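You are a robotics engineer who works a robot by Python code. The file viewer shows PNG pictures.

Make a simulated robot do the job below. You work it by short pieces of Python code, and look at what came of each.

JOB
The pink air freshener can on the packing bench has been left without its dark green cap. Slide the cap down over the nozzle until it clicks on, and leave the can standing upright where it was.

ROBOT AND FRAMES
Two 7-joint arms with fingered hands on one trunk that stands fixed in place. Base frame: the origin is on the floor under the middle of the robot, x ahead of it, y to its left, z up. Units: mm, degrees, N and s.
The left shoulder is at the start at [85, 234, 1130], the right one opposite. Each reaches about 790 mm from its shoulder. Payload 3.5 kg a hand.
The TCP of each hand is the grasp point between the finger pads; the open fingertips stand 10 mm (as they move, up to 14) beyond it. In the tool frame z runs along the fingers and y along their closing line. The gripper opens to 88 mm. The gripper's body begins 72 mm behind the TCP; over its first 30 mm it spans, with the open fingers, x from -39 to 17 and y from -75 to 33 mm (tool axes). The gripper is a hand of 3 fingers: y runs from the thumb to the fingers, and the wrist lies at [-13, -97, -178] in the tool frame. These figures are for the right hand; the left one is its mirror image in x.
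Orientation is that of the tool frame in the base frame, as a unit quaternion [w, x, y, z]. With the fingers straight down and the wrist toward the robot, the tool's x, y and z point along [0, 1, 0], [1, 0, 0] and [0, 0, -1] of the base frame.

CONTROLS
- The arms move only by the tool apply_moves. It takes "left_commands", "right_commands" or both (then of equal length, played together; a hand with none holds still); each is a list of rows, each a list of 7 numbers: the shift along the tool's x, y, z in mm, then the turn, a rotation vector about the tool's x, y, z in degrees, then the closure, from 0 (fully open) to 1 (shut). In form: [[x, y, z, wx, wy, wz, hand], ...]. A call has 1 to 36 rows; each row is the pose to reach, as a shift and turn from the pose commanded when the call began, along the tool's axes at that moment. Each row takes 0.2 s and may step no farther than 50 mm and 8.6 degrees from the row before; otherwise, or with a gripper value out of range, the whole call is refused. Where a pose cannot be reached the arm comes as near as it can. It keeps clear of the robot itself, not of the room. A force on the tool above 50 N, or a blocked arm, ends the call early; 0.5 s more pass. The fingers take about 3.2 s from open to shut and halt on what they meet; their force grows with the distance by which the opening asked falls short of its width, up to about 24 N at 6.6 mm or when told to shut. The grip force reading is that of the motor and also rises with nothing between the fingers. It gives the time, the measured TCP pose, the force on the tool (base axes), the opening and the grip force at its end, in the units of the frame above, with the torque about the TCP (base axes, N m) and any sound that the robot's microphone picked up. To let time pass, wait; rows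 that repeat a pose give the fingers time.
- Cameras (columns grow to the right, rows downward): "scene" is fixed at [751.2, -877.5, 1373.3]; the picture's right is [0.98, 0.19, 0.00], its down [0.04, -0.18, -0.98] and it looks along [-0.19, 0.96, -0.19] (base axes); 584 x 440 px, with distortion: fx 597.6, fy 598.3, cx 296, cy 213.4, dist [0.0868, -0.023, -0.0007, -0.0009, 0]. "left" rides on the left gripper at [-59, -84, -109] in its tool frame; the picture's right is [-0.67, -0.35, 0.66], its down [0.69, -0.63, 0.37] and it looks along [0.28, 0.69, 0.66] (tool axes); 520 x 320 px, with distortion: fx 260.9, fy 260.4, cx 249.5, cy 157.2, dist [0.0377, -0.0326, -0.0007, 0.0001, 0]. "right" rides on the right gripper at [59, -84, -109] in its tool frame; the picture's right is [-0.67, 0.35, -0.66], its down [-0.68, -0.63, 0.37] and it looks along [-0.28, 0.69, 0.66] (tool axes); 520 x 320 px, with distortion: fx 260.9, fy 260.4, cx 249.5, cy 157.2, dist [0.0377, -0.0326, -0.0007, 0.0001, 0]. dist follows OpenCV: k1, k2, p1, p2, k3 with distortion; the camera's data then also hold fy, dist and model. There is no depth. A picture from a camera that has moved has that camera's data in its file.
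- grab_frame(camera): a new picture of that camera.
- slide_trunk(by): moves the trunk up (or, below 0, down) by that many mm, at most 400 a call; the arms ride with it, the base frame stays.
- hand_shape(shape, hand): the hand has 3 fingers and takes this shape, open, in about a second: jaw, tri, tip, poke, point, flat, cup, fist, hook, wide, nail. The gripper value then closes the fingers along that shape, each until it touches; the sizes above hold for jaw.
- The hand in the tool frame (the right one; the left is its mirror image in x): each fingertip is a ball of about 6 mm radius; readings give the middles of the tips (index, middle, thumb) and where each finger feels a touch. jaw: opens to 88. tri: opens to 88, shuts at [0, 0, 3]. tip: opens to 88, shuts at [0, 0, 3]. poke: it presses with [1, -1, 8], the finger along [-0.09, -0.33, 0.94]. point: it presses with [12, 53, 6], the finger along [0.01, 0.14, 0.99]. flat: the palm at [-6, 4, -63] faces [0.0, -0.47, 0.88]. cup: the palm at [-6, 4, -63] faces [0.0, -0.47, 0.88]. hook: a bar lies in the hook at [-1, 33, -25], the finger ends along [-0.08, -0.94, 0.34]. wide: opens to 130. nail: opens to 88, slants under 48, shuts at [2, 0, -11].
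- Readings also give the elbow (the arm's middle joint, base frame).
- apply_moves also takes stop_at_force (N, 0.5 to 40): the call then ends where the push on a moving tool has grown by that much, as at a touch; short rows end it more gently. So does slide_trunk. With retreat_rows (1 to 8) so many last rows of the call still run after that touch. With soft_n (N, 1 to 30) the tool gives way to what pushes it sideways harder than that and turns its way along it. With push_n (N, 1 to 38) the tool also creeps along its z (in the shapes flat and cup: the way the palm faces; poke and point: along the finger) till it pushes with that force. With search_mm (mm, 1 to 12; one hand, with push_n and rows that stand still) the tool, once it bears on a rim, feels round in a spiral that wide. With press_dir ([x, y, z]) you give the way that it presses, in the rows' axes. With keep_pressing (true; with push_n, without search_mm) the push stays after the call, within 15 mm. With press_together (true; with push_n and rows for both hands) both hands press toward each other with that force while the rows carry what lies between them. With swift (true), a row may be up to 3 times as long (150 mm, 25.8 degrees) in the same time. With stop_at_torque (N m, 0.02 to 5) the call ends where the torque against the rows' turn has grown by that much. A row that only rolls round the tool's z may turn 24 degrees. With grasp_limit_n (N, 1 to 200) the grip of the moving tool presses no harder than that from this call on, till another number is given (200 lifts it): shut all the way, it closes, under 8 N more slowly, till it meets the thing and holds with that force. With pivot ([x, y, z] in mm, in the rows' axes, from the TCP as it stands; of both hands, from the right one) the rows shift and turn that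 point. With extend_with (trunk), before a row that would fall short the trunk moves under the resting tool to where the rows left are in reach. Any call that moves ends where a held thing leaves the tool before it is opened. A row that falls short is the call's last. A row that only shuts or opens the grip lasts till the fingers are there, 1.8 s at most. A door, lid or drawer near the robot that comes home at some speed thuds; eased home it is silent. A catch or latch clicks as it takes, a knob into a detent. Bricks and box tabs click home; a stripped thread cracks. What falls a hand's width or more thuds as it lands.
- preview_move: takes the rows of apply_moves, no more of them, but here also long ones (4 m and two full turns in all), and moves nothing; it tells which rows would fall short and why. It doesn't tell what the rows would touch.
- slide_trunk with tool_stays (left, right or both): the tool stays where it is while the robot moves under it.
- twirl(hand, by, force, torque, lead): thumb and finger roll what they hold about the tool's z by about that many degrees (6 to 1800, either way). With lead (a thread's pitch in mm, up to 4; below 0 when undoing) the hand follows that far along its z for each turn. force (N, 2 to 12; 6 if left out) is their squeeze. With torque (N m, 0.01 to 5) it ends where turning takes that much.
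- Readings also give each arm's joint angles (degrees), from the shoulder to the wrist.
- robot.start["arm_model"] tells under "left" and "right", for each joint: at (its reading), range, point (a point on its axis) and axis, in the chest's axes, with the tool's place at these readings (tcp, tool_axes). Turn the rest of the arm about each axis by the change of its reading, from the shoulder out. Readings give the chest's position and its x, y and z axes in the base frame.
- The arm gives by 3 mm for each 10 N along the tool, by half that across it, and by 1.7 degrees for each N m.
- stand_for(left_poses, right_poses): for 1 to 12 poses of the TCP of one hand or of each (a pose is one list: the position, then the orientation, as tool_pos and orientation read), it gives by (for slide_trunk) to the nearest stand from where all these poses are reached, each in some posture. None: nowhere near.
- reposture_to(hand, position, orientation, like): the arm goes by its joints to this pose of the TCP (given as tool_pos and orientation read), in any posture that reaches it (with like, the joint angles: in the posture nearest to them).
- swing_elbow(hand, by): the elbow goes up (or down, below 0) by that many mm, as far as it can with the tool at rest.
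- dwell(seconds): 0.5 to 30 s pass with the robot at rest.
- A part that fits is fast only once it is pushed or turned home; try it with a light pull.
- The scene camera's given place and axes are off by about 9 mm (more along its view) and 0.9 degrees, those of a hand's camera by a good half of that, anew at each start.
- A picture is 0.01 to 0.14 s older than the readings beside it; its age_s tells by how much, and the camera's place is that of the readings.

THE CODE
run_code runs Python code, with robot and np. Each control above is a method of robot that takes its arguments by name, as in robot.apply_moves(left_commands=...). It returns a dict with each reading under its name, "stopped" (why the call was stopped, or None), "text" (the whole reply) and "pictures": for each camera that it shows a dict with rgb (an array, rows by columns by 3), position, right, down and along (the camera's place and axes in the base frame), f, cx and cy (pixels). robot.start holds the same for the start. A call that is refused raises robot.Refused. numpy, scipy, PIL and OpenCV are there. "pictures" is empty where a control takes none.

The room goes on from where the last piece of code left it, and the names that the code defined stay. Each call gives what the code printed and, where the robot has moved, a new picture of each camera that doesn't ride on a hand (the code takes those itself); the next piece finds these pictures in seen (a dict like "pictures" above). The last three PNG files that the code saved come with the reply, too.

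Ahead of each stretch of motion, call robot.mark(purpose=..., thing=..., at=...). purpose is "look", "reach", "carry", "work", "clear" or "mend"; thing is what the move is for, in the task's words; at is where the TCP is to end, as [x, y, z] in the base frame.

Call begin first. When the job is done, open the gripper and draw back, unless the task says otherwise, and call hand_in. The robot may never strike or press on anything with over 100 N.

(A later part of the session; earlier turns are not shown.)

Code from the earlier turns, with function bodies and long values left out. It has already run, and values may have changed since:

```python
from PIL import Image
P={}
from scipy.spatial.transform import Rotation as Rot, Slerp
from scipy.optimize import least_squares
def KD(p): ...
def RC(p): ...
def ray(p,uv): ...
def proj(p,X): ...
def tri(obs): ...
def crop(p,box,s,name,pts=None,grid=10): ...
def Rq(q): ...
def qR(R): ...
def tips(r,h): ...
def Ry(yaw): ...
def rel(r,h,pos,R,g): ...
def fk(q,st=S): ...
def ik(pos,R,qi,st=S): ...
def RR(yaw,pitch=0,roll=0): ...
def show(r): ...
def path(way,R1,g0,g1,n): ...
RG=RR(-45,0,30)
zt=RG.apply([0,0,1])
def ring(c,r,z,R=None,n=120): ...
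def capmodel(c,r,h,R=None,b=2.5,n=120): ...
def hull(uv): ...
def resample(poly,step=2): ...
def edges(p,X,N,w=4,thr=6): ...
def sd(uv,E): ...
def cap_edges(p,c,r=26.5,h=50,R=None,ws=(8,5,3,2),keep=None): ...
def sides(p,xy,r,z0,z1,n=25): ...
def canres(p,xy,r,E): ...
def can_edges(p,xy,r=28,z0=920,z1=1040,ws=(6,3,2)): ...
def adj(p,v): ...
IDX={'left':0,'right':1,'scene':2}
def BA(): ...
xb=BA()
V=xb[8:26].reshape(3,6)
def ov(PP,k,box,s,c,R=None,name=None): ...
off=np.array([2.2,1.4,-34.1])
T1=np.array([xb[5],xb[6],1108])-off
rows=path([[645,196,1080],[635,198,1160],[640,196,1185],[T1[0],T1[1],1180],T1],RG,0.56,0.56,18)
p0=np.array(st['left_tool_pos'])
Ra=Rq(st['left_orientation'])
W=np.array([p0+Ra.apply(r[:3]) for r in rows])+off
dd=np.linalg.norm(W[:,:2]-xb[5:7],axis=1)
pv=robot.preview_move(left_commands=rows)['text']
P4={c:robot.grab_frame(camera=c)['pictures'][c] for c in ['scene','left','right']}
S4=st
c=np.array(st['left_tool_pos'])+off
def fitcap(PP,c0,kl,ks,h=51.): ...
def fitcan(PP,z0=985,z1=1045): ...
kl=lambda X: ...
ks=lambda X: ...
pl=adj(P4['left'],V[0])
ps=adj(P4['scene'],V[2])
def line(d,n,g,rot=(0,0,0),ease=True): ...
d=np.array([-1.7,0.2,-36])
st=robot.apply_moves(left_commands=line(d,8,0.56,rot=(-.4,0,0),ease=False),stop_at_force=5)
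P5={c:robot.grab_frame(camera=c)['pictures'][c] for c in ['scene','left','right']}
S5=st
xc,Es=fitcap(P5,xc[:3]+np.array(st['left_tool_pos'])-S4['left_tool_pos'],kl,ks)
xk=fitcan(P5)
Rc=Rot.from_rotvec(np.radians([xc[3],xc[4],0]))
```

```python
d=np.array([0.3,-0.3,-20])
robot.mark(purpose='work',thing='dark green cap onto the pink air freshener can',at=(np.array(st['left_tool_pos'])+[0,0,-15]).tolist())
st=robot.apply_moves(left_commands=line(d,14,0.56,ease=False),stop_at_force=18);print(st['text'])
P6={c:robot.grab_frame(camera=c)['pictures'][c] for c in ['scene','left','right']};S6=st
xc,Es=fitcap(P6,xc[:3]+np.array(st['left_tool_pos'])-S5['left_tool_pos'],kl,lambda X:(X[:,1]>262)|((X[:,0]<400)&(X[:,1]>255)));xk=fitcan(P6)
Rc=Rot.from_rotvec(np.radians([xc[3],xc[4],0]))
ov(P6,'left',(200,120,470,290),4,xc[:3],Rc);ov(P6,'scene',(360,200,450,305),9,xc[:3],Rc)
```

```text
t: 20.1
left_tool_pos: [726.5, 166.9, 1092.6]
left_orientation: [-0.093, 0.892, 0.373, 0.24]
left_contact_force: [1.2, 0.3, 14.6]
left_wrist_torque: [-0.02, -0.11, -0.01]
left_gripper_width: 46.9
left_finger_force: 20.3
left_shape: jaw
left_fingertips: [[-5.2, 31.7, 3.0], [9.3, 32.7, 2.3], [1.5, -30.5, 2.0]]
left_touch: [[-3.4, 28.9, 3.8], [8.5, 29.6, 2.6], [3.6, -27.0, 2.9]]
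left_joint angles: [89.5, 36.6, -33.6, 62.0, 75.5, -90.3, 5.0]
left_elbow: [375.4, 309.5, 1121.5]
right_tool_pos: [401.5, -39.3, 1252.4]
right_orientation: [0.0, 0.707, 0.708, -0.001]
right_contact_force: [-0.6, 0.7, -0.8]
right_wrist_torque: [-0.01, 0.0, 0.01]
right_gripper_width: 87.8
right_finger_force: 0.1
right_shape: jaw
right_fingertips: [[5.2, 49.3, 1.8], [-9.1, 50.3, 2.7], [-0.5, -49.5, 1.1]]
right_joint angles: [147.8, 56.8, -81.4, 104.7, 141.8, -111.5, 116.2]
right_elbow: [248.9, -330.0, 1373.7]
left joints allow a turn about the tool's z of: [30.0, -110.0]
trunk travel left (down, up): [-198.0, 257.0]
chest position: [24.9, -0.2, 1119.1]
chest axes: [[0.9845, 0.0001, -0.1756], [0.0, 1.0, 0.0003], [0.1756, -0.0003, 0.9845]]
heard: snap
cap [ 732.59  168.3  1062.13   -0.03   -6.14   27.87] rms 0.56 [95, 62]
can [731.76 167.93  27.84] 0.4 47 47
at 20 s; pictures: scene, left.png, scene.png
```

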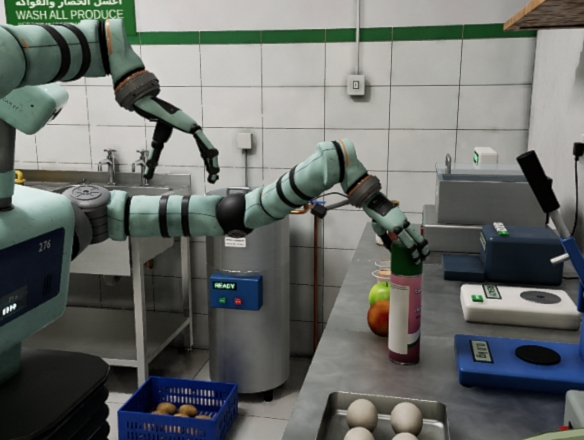

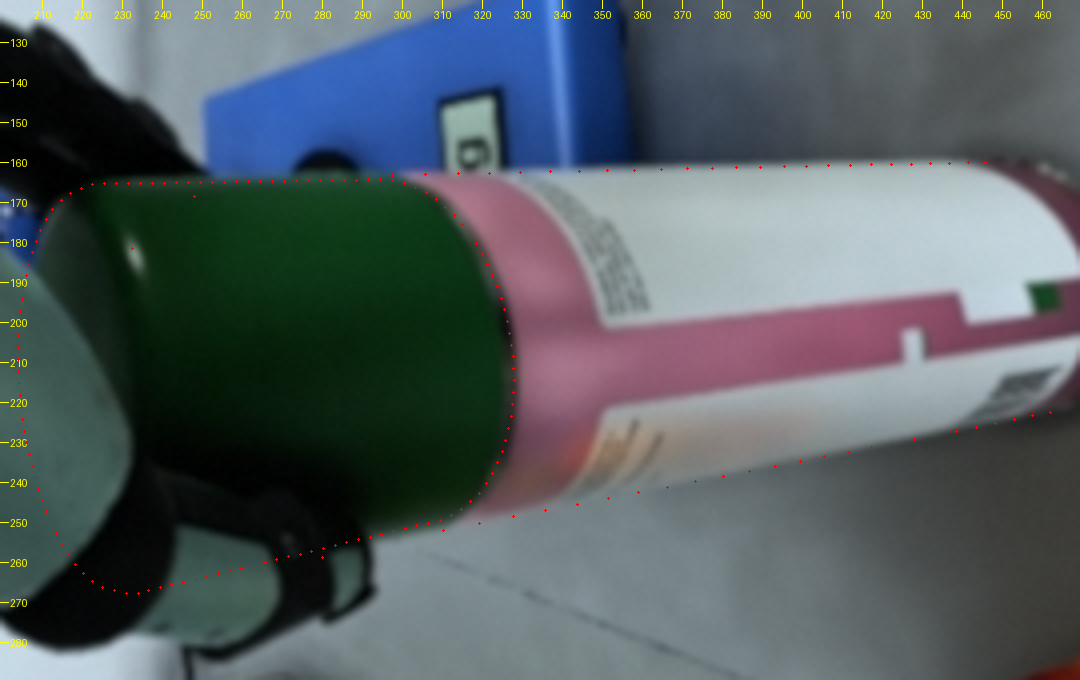

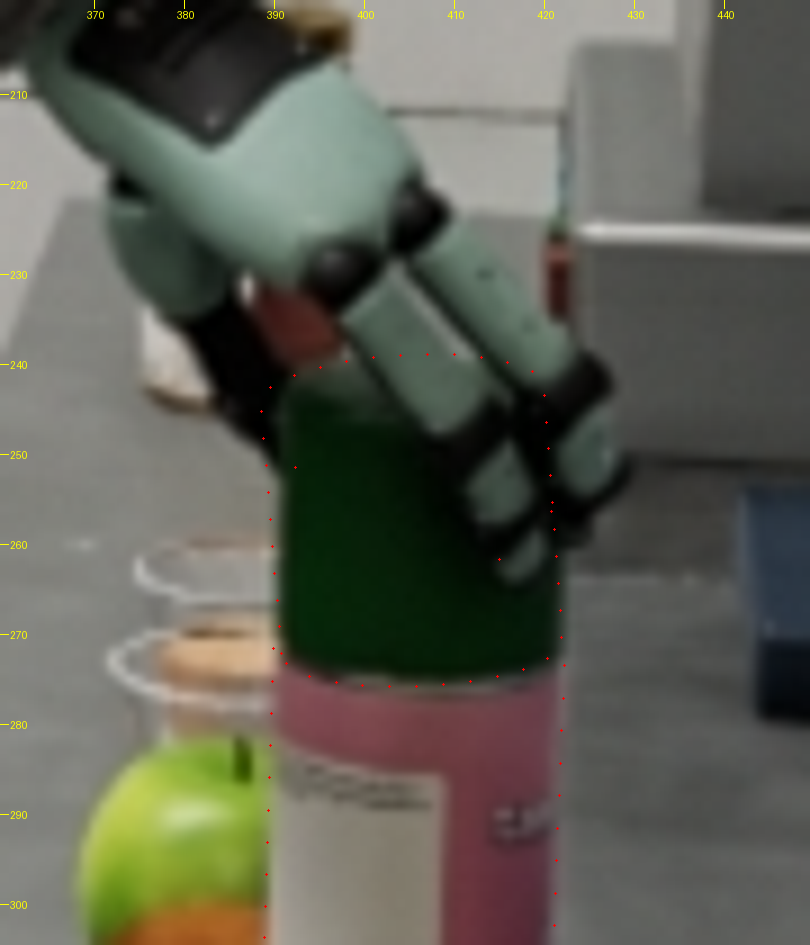

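```python
def avg(c,n=4):
    ps=[robot.grab_frame(camera=c)['pictures'][c] for i in range(n)];p=dict(ps[-1])
    p['rgb']=(255*(np.mean([q['rgb'] for q in ps],0)/255)**.7).astype(np.uint8);return p
crop(avg('scene'),(380,232,435,292),16,'scene.png');crop(avg('left'),(270,150,370,265),8,'left.png');crop(avg('right'),(125,0,190,45),14,'right.png')
```

```text
at 20 s; pictures: scene.png, left.png, right.png
```

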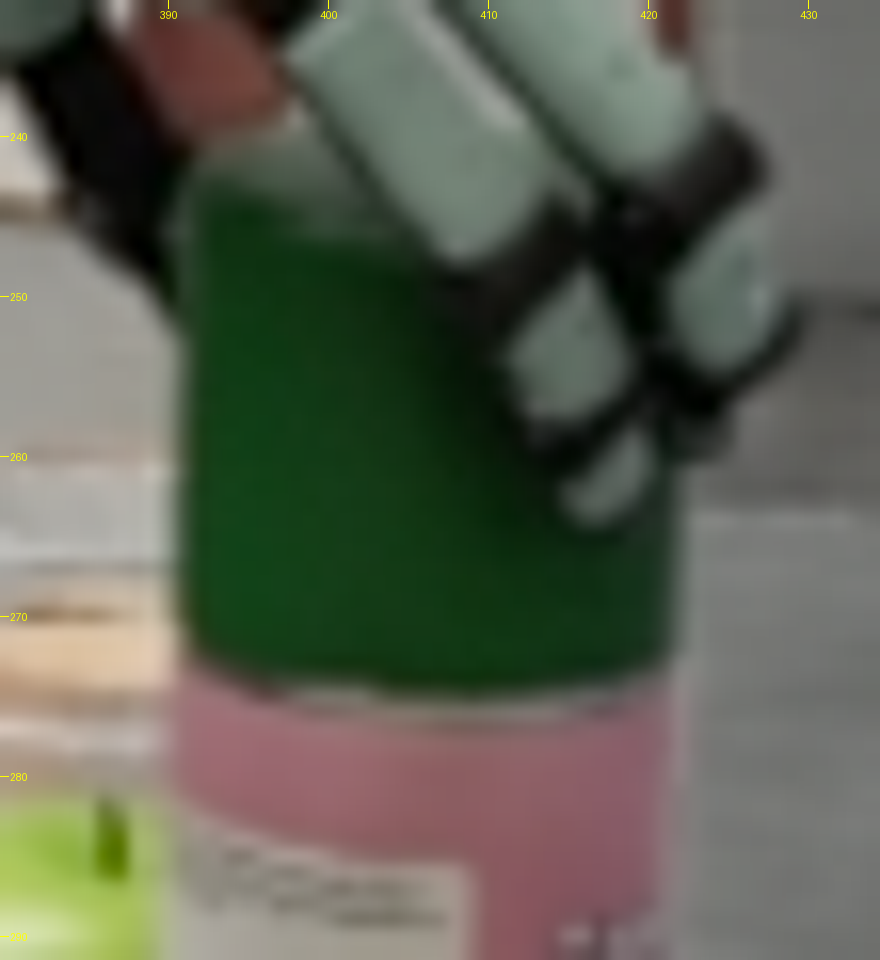

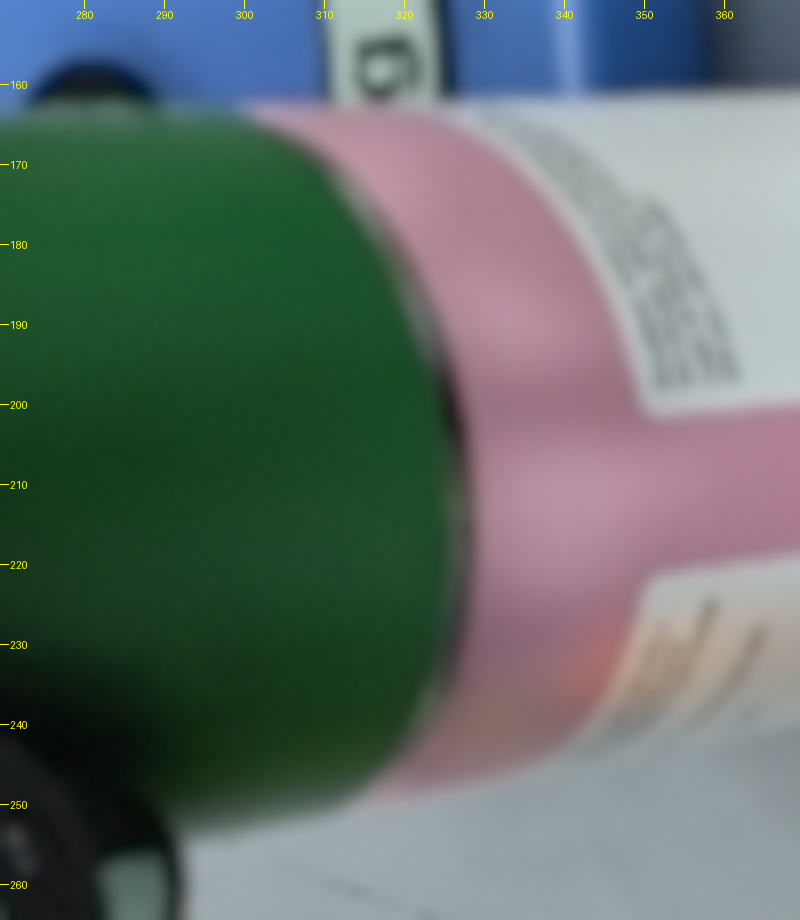

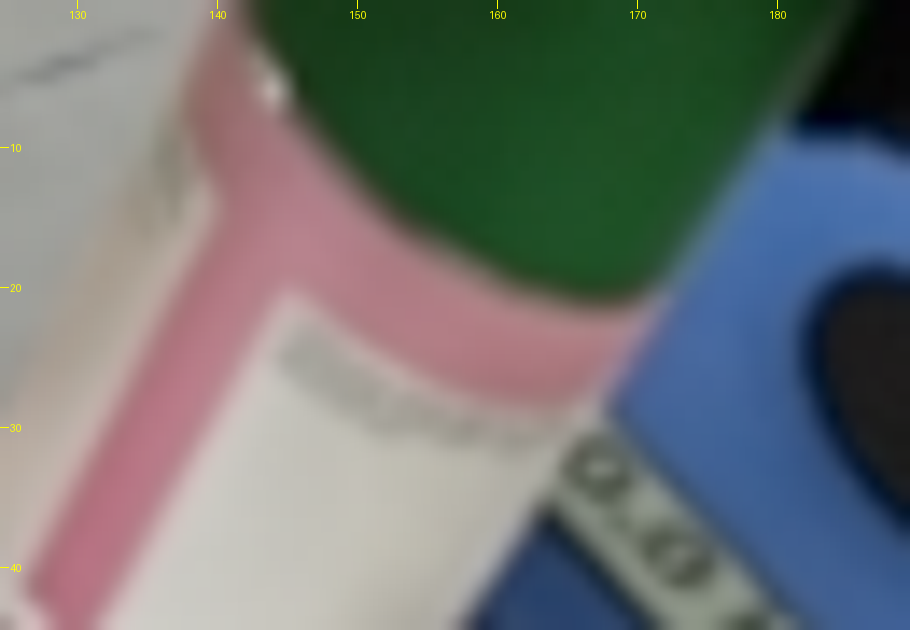

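```python
rows=line([-0.3,-0.3,11.],6,0.56);rows+=[rows[-1]]*2
robot.mark(purpose='work',thing='dark green cap, light pull to check it',at=[728.5,168.5,1096.7])
st=robot.apply_moves(left_commands=rows);show(st);print(st.get('heard'))
P7={c:robot.grab_frame(camera=c)['pictures'][c] for c in ['scene','left','right']};S7=st
a=crop(P6['scene'],(375,225,440,375),7,None);b=crop(P7['scene'],(375,225,440,375),7,None)
Image.fromarray(np.hstack([a,b])).save('scene.png');crop(avg('left'),(270,150,370,265),8,'left.png')
```

```text
{'stopped': None, 't': 21.9, 'left_tool_pos': [729.4, 167.7, 1095.8], 'left_orientation': [-0.096, 0.892, 0.372, 0.237], 'left_contact_force': [-0.3, -1.0, -1.5], 'left_mean force': [-0.36, 0.54, -1.81], 'left_wrist_torque': [0.01, 0.06, -0.04], 'left_gripper_width': 46.9, 'left_finger_force': 20.2, 'left_fingertips': [[-4.2, 32.1, 3.7], [9.8, 31.1, 2.7], [-2.8, -30.9, 3.4]], 'left_touch': [[-5.0, 29.2, 4.1], [8.7, 28.1, 3.8], [-1.8, -26.4, 2.5]], 'left_joint angles': [90.4, 36.5, -33.5, 61.3, 76.3, -91.5, 5.0], 'left_elbow': [379.4, 308.1, 1127.4], 'chest position': [28.8, 1.1, 1119.5]}
None
at 22 s; pictures: scene, scene.png, left.png
```

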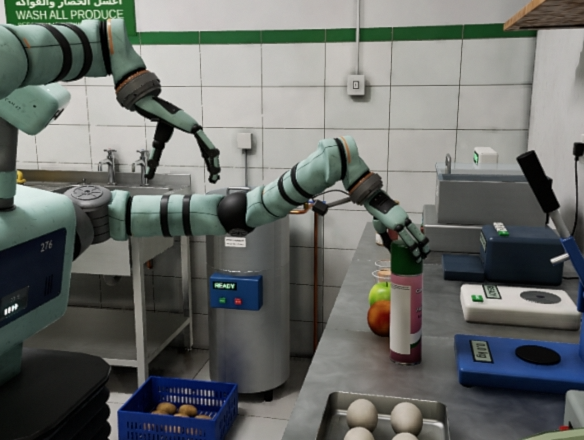

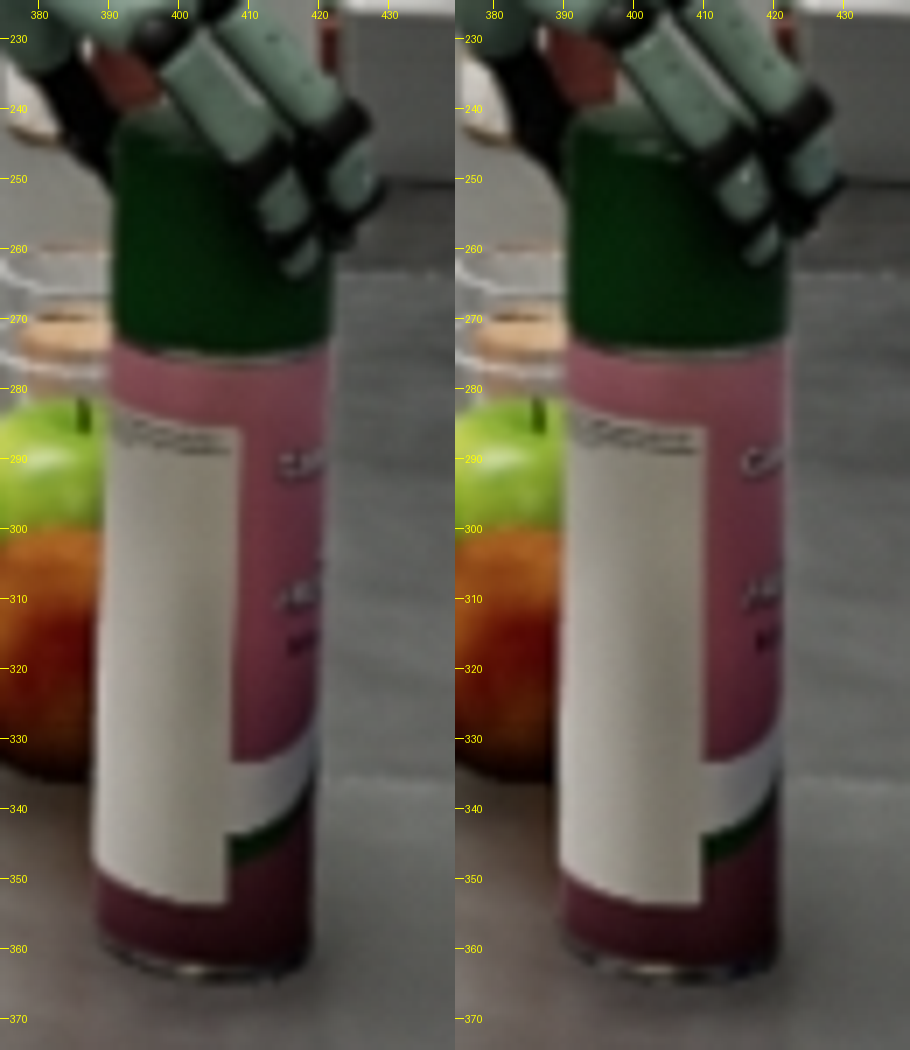

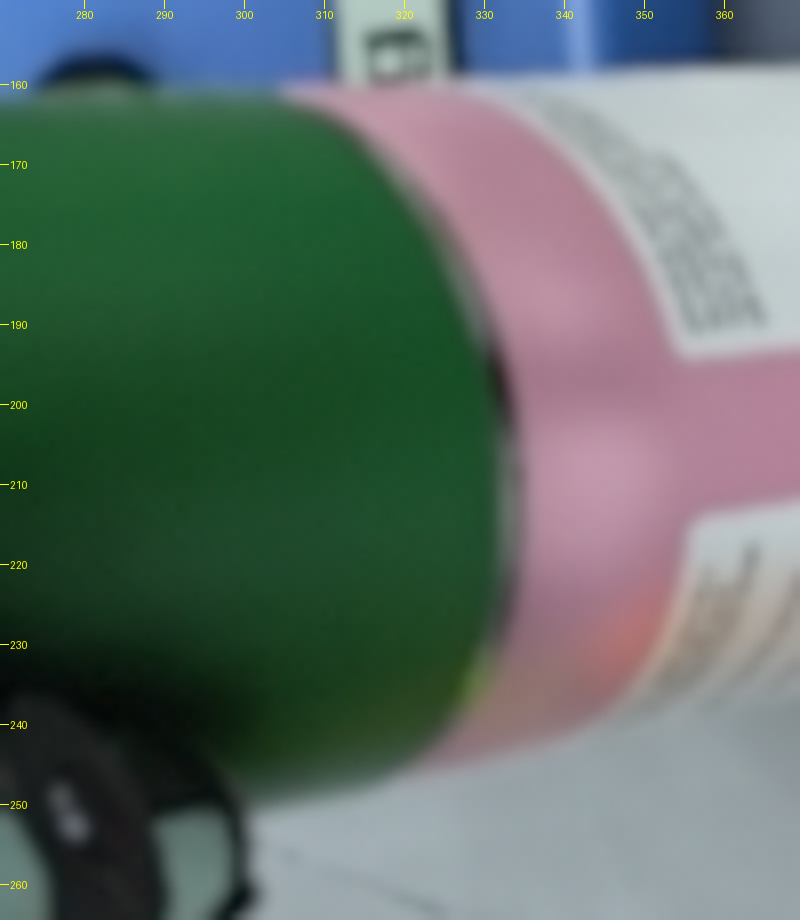

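```python
rows=line([2.0,0.3,-4.0],4,0.56);rows+=[rows[-1]]
robot.mark(purpose='work',thing='pink air freshener can, settle it on the bench',at=[730.5,168,1093.8])
st=robot.apply_moves(left_commands=rows);show(st);print(st.get('heard'))
P8={c:robot.grab_frame(camera=c)['pictures'][c] for c in ['scene','left','right']};S8=st
for z0,z1 in((915,960),(1000,1045)):
    print([can_edges(adj(P8[k],V[IDX[k]]),xb[5:7]+[2,0],27.9,z0,z1,ws=(3,2))[1].round(1) for k in('scene','left')])
a=crop(P['scene'],(375,225,440,375),7,None);b=crop(P8['scene'],(375,225,440,375),7,None)
Image.fromarray(np.hstack([a,b])).save('scene.png')
```

```text
{'stopped': None, 't': 23.2, 'left_tool_pos': [730.0, 167.7, 1095.0], 'left_orientation': [-0.094, 0.892, 0.372, 0.237], 'left_contact_force': [0.0, -1.0, 3.9], 'left_wrist_torque': [-0.04, -0.03, -0.01], 'left_gripper_width': 45.6, 'left_finger_force': 20.4, 'left_fingertips': [[-5.5, 32.2, 3.7], [9.3, 32.5, 2.3], [-0.1, -30.7, 2.5]], 'left_touch': [[-3.8, 29.4, 4.5], [8.6, 27.5, 3.7], [1.0, -27.1, 3.2]], 'left_joint angles': [90.3, 36.3, -33.5, 60.7, 75.9, -90.6, 4.4], 'left_elbow': [378.4, 306.8, 1125.6], 'chest position': [25.8, -0.3, 1118.4]}
None
[array([734.5, 164.8]), array([733.7, 167.2])]
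[array([733.6, 197.2]), array([734.5, 168.5])]
at 23 s; pictures: scene, scene.png
```

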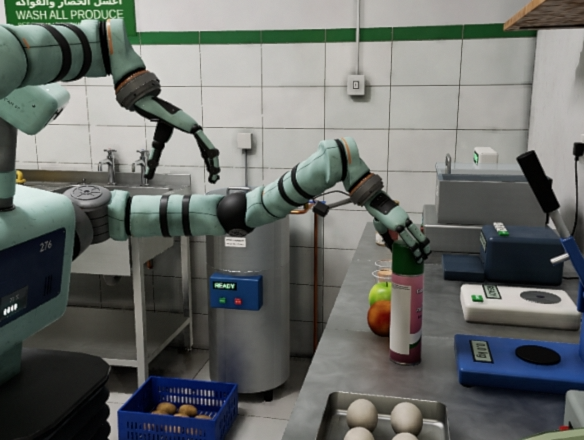

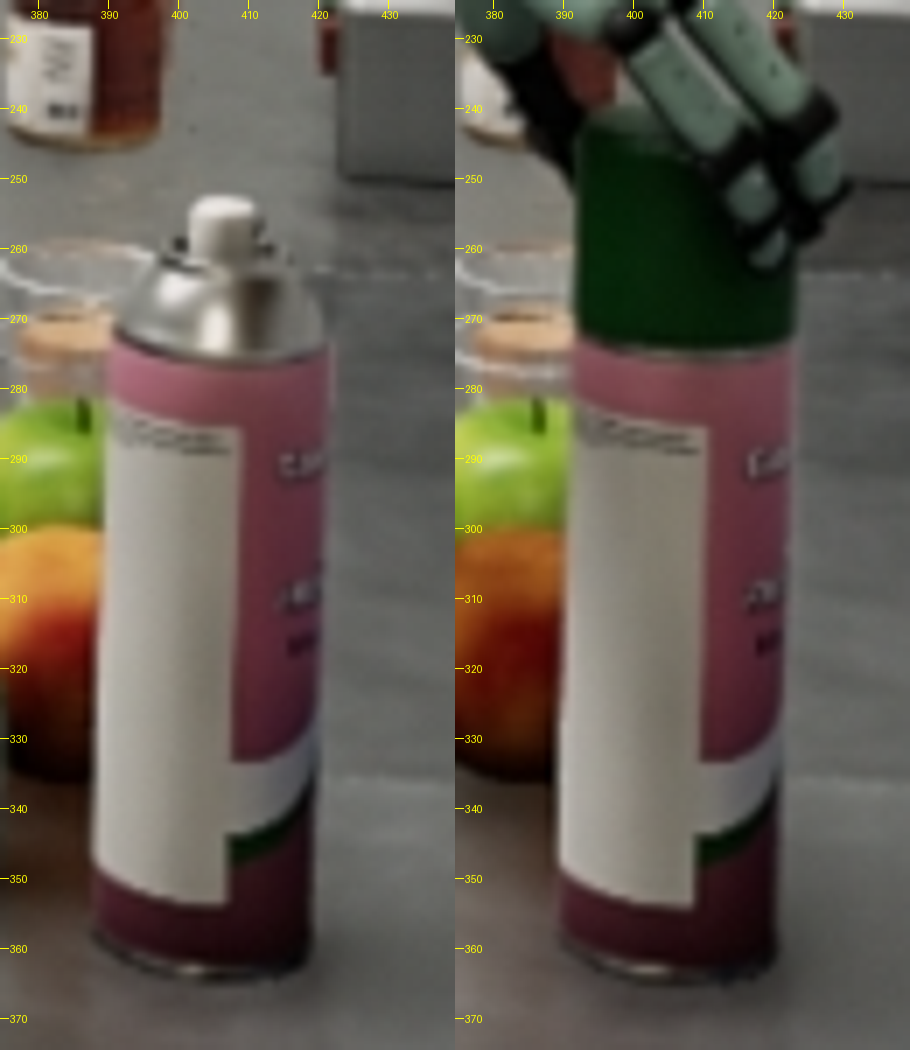

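```python
END=np.array([590,190,1200.])
robot.mark(purpose='clear',thing='capped pink air freshener can',at=END.tolist())
st=robot.apply_moves(left_commands=[[0,0,0,0,0,0,g] for g in (.48,.42,.36,.29,.22,.15,.08,0)]);show(st)
assert st['left_gripper_width']>78
p0=np.array(st['left_tool_pos'])
st=robot.apply_moves(left_commands=path([p0-zt*60,p0+[-50,-15,100],END],RG,0,0,10));show(st);print(st.get('heard'))
P9={c:robot.grab_frame(camera=c)['pictures'][c] for c in ['scene','left','right']}
a=crop(P['scene'],(340,225,440,375),6,None);b=crop(P9['scene'],(340,225,440,375),6,None)
Image.fromarray(np.hstack([a,b])).save('scene.png');crop(P9['left'],(0,0,520,320),2,'left.png',grid=0);crop(P9['right'],(0,0,520,320),2,'right.png',grid=0)
```

```text
{'stopped': None, 't': 25.8, 'left_tool_pos': [730.4, 168.0, 1092.6], 'left_orientation': [-0.095, 0.892, 0.372, 0.237], 'left_contact_force': [0.0, 0.3, -0.5], 'left_mean force': [0.07, -0.35, 0.61], 'left_wrist_torque': [-0.01, 0.01, -0.01], 'left_gripper_width': 86.6, 'left_finger_force': 0.1, 'left_fingertips': [[-4.7, 48.4, 2.0], [9.4, 49.8, 2.9], [0.1, -50.9, 1.1]], 'left_joint angles': [90.3, 36.3, -33.6, 60.7, 75.9, -90.7, 4.4], 'left_elbow': [376.3, 305.5, 1126.5], 'chest position': [26.3, 0.0, 1118.4]}
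{'stopped': None, 't': 28.2, 'left_tool_pos': [589.5, 190.5, 1200.7], 'left_orientation': [-0.098, 0.892, 0.372, 0.236], 'left_contact_force': [-0.7, -0.1, -0.2], 'left_wrist_torque': [0.01, 0.0, 0.02], 'left_gripper_width': 88.0, 'left_finger_force': 0.0, 'left_fingertips': [[-4.7, 48.4, 2.0], [9.4, 49.8, 2.9], [0.1, -50.9, 1.1]], 'left_joint angles': [93.6, 54.1, -30.9, 93.2, 104.6, -120.0, 34.7], 'left_elbow': [344.4, 384.0, 1177.1], 'chest position': [27.3, -0.3, 1118.0]}
None
at 28 s; pictures: scene, scene.png, left.png, right.png
```

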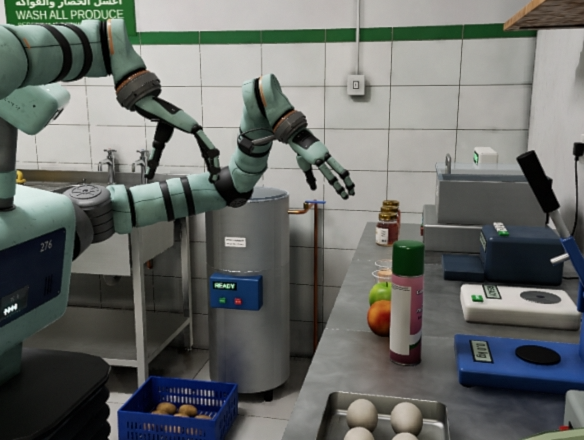

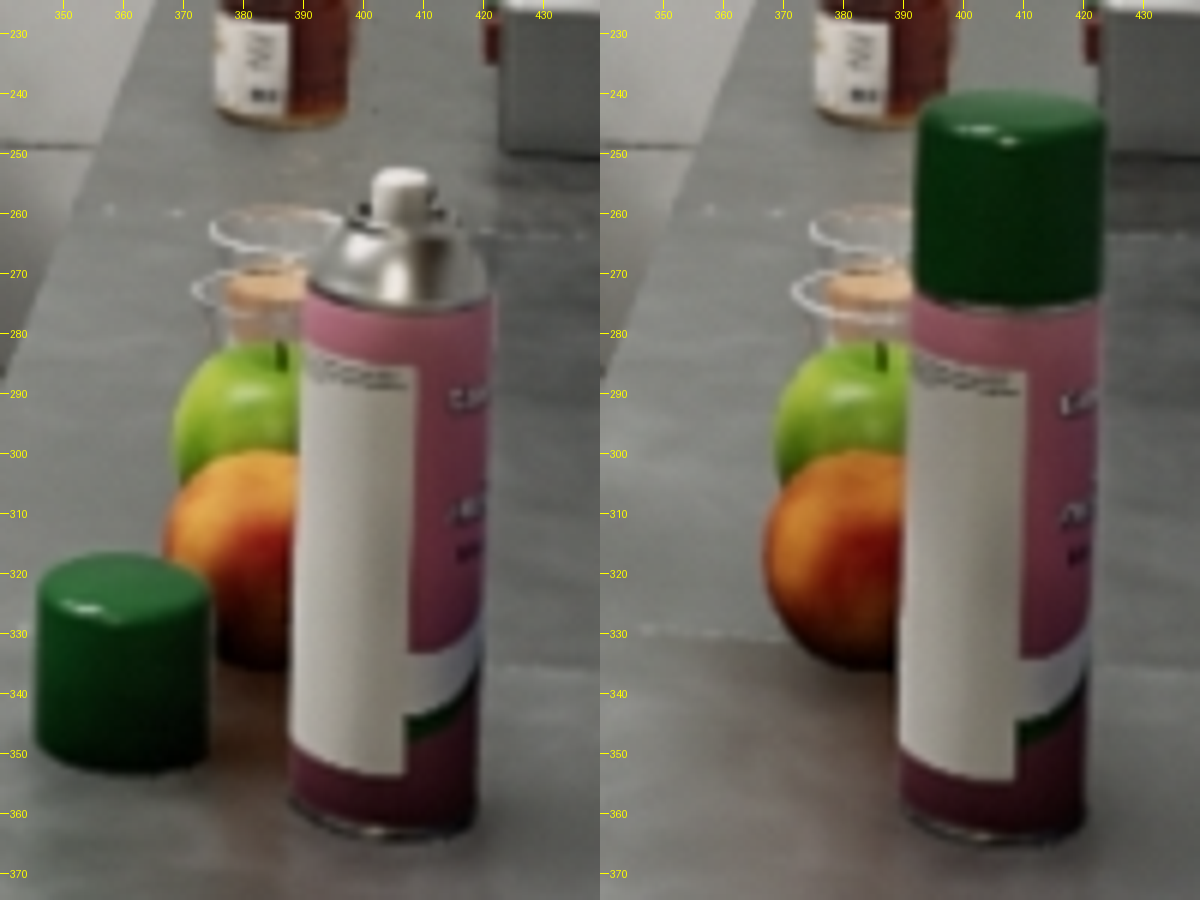

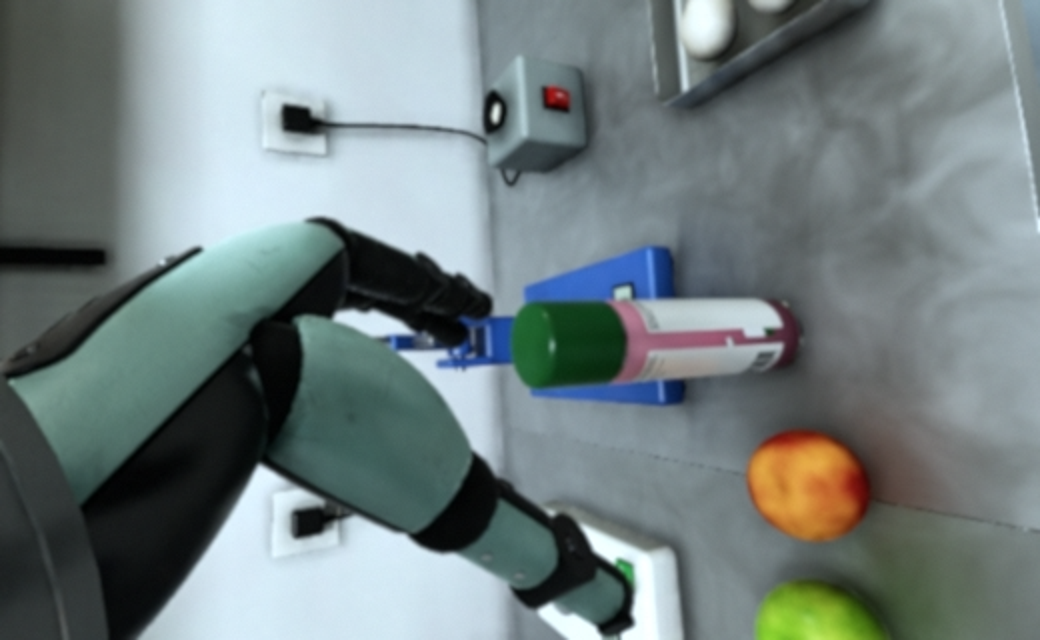

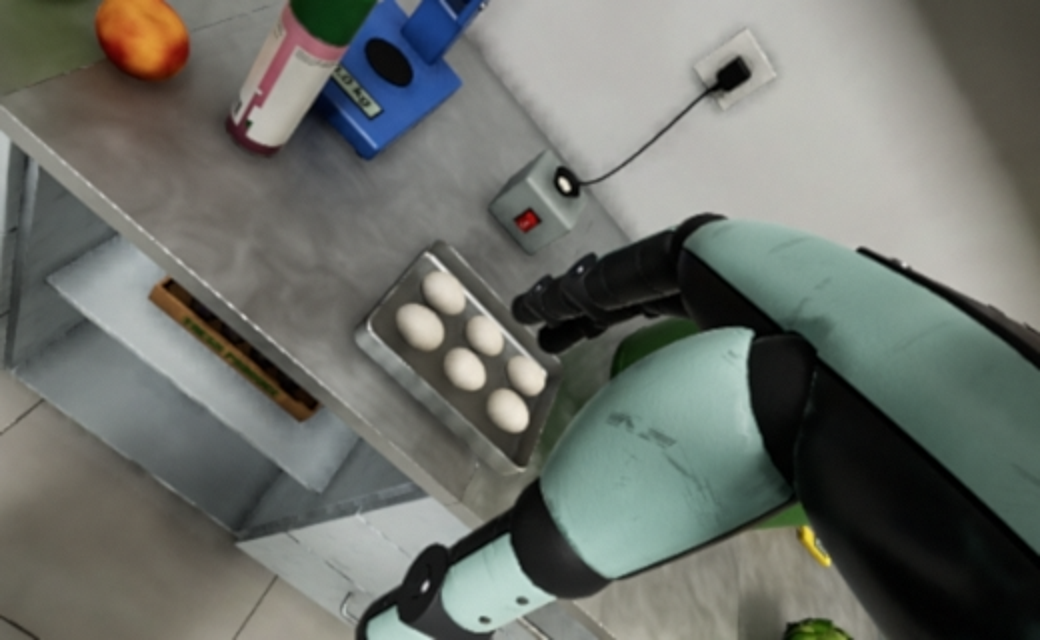

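Request:
hand_in()

```text
Handed in.
```

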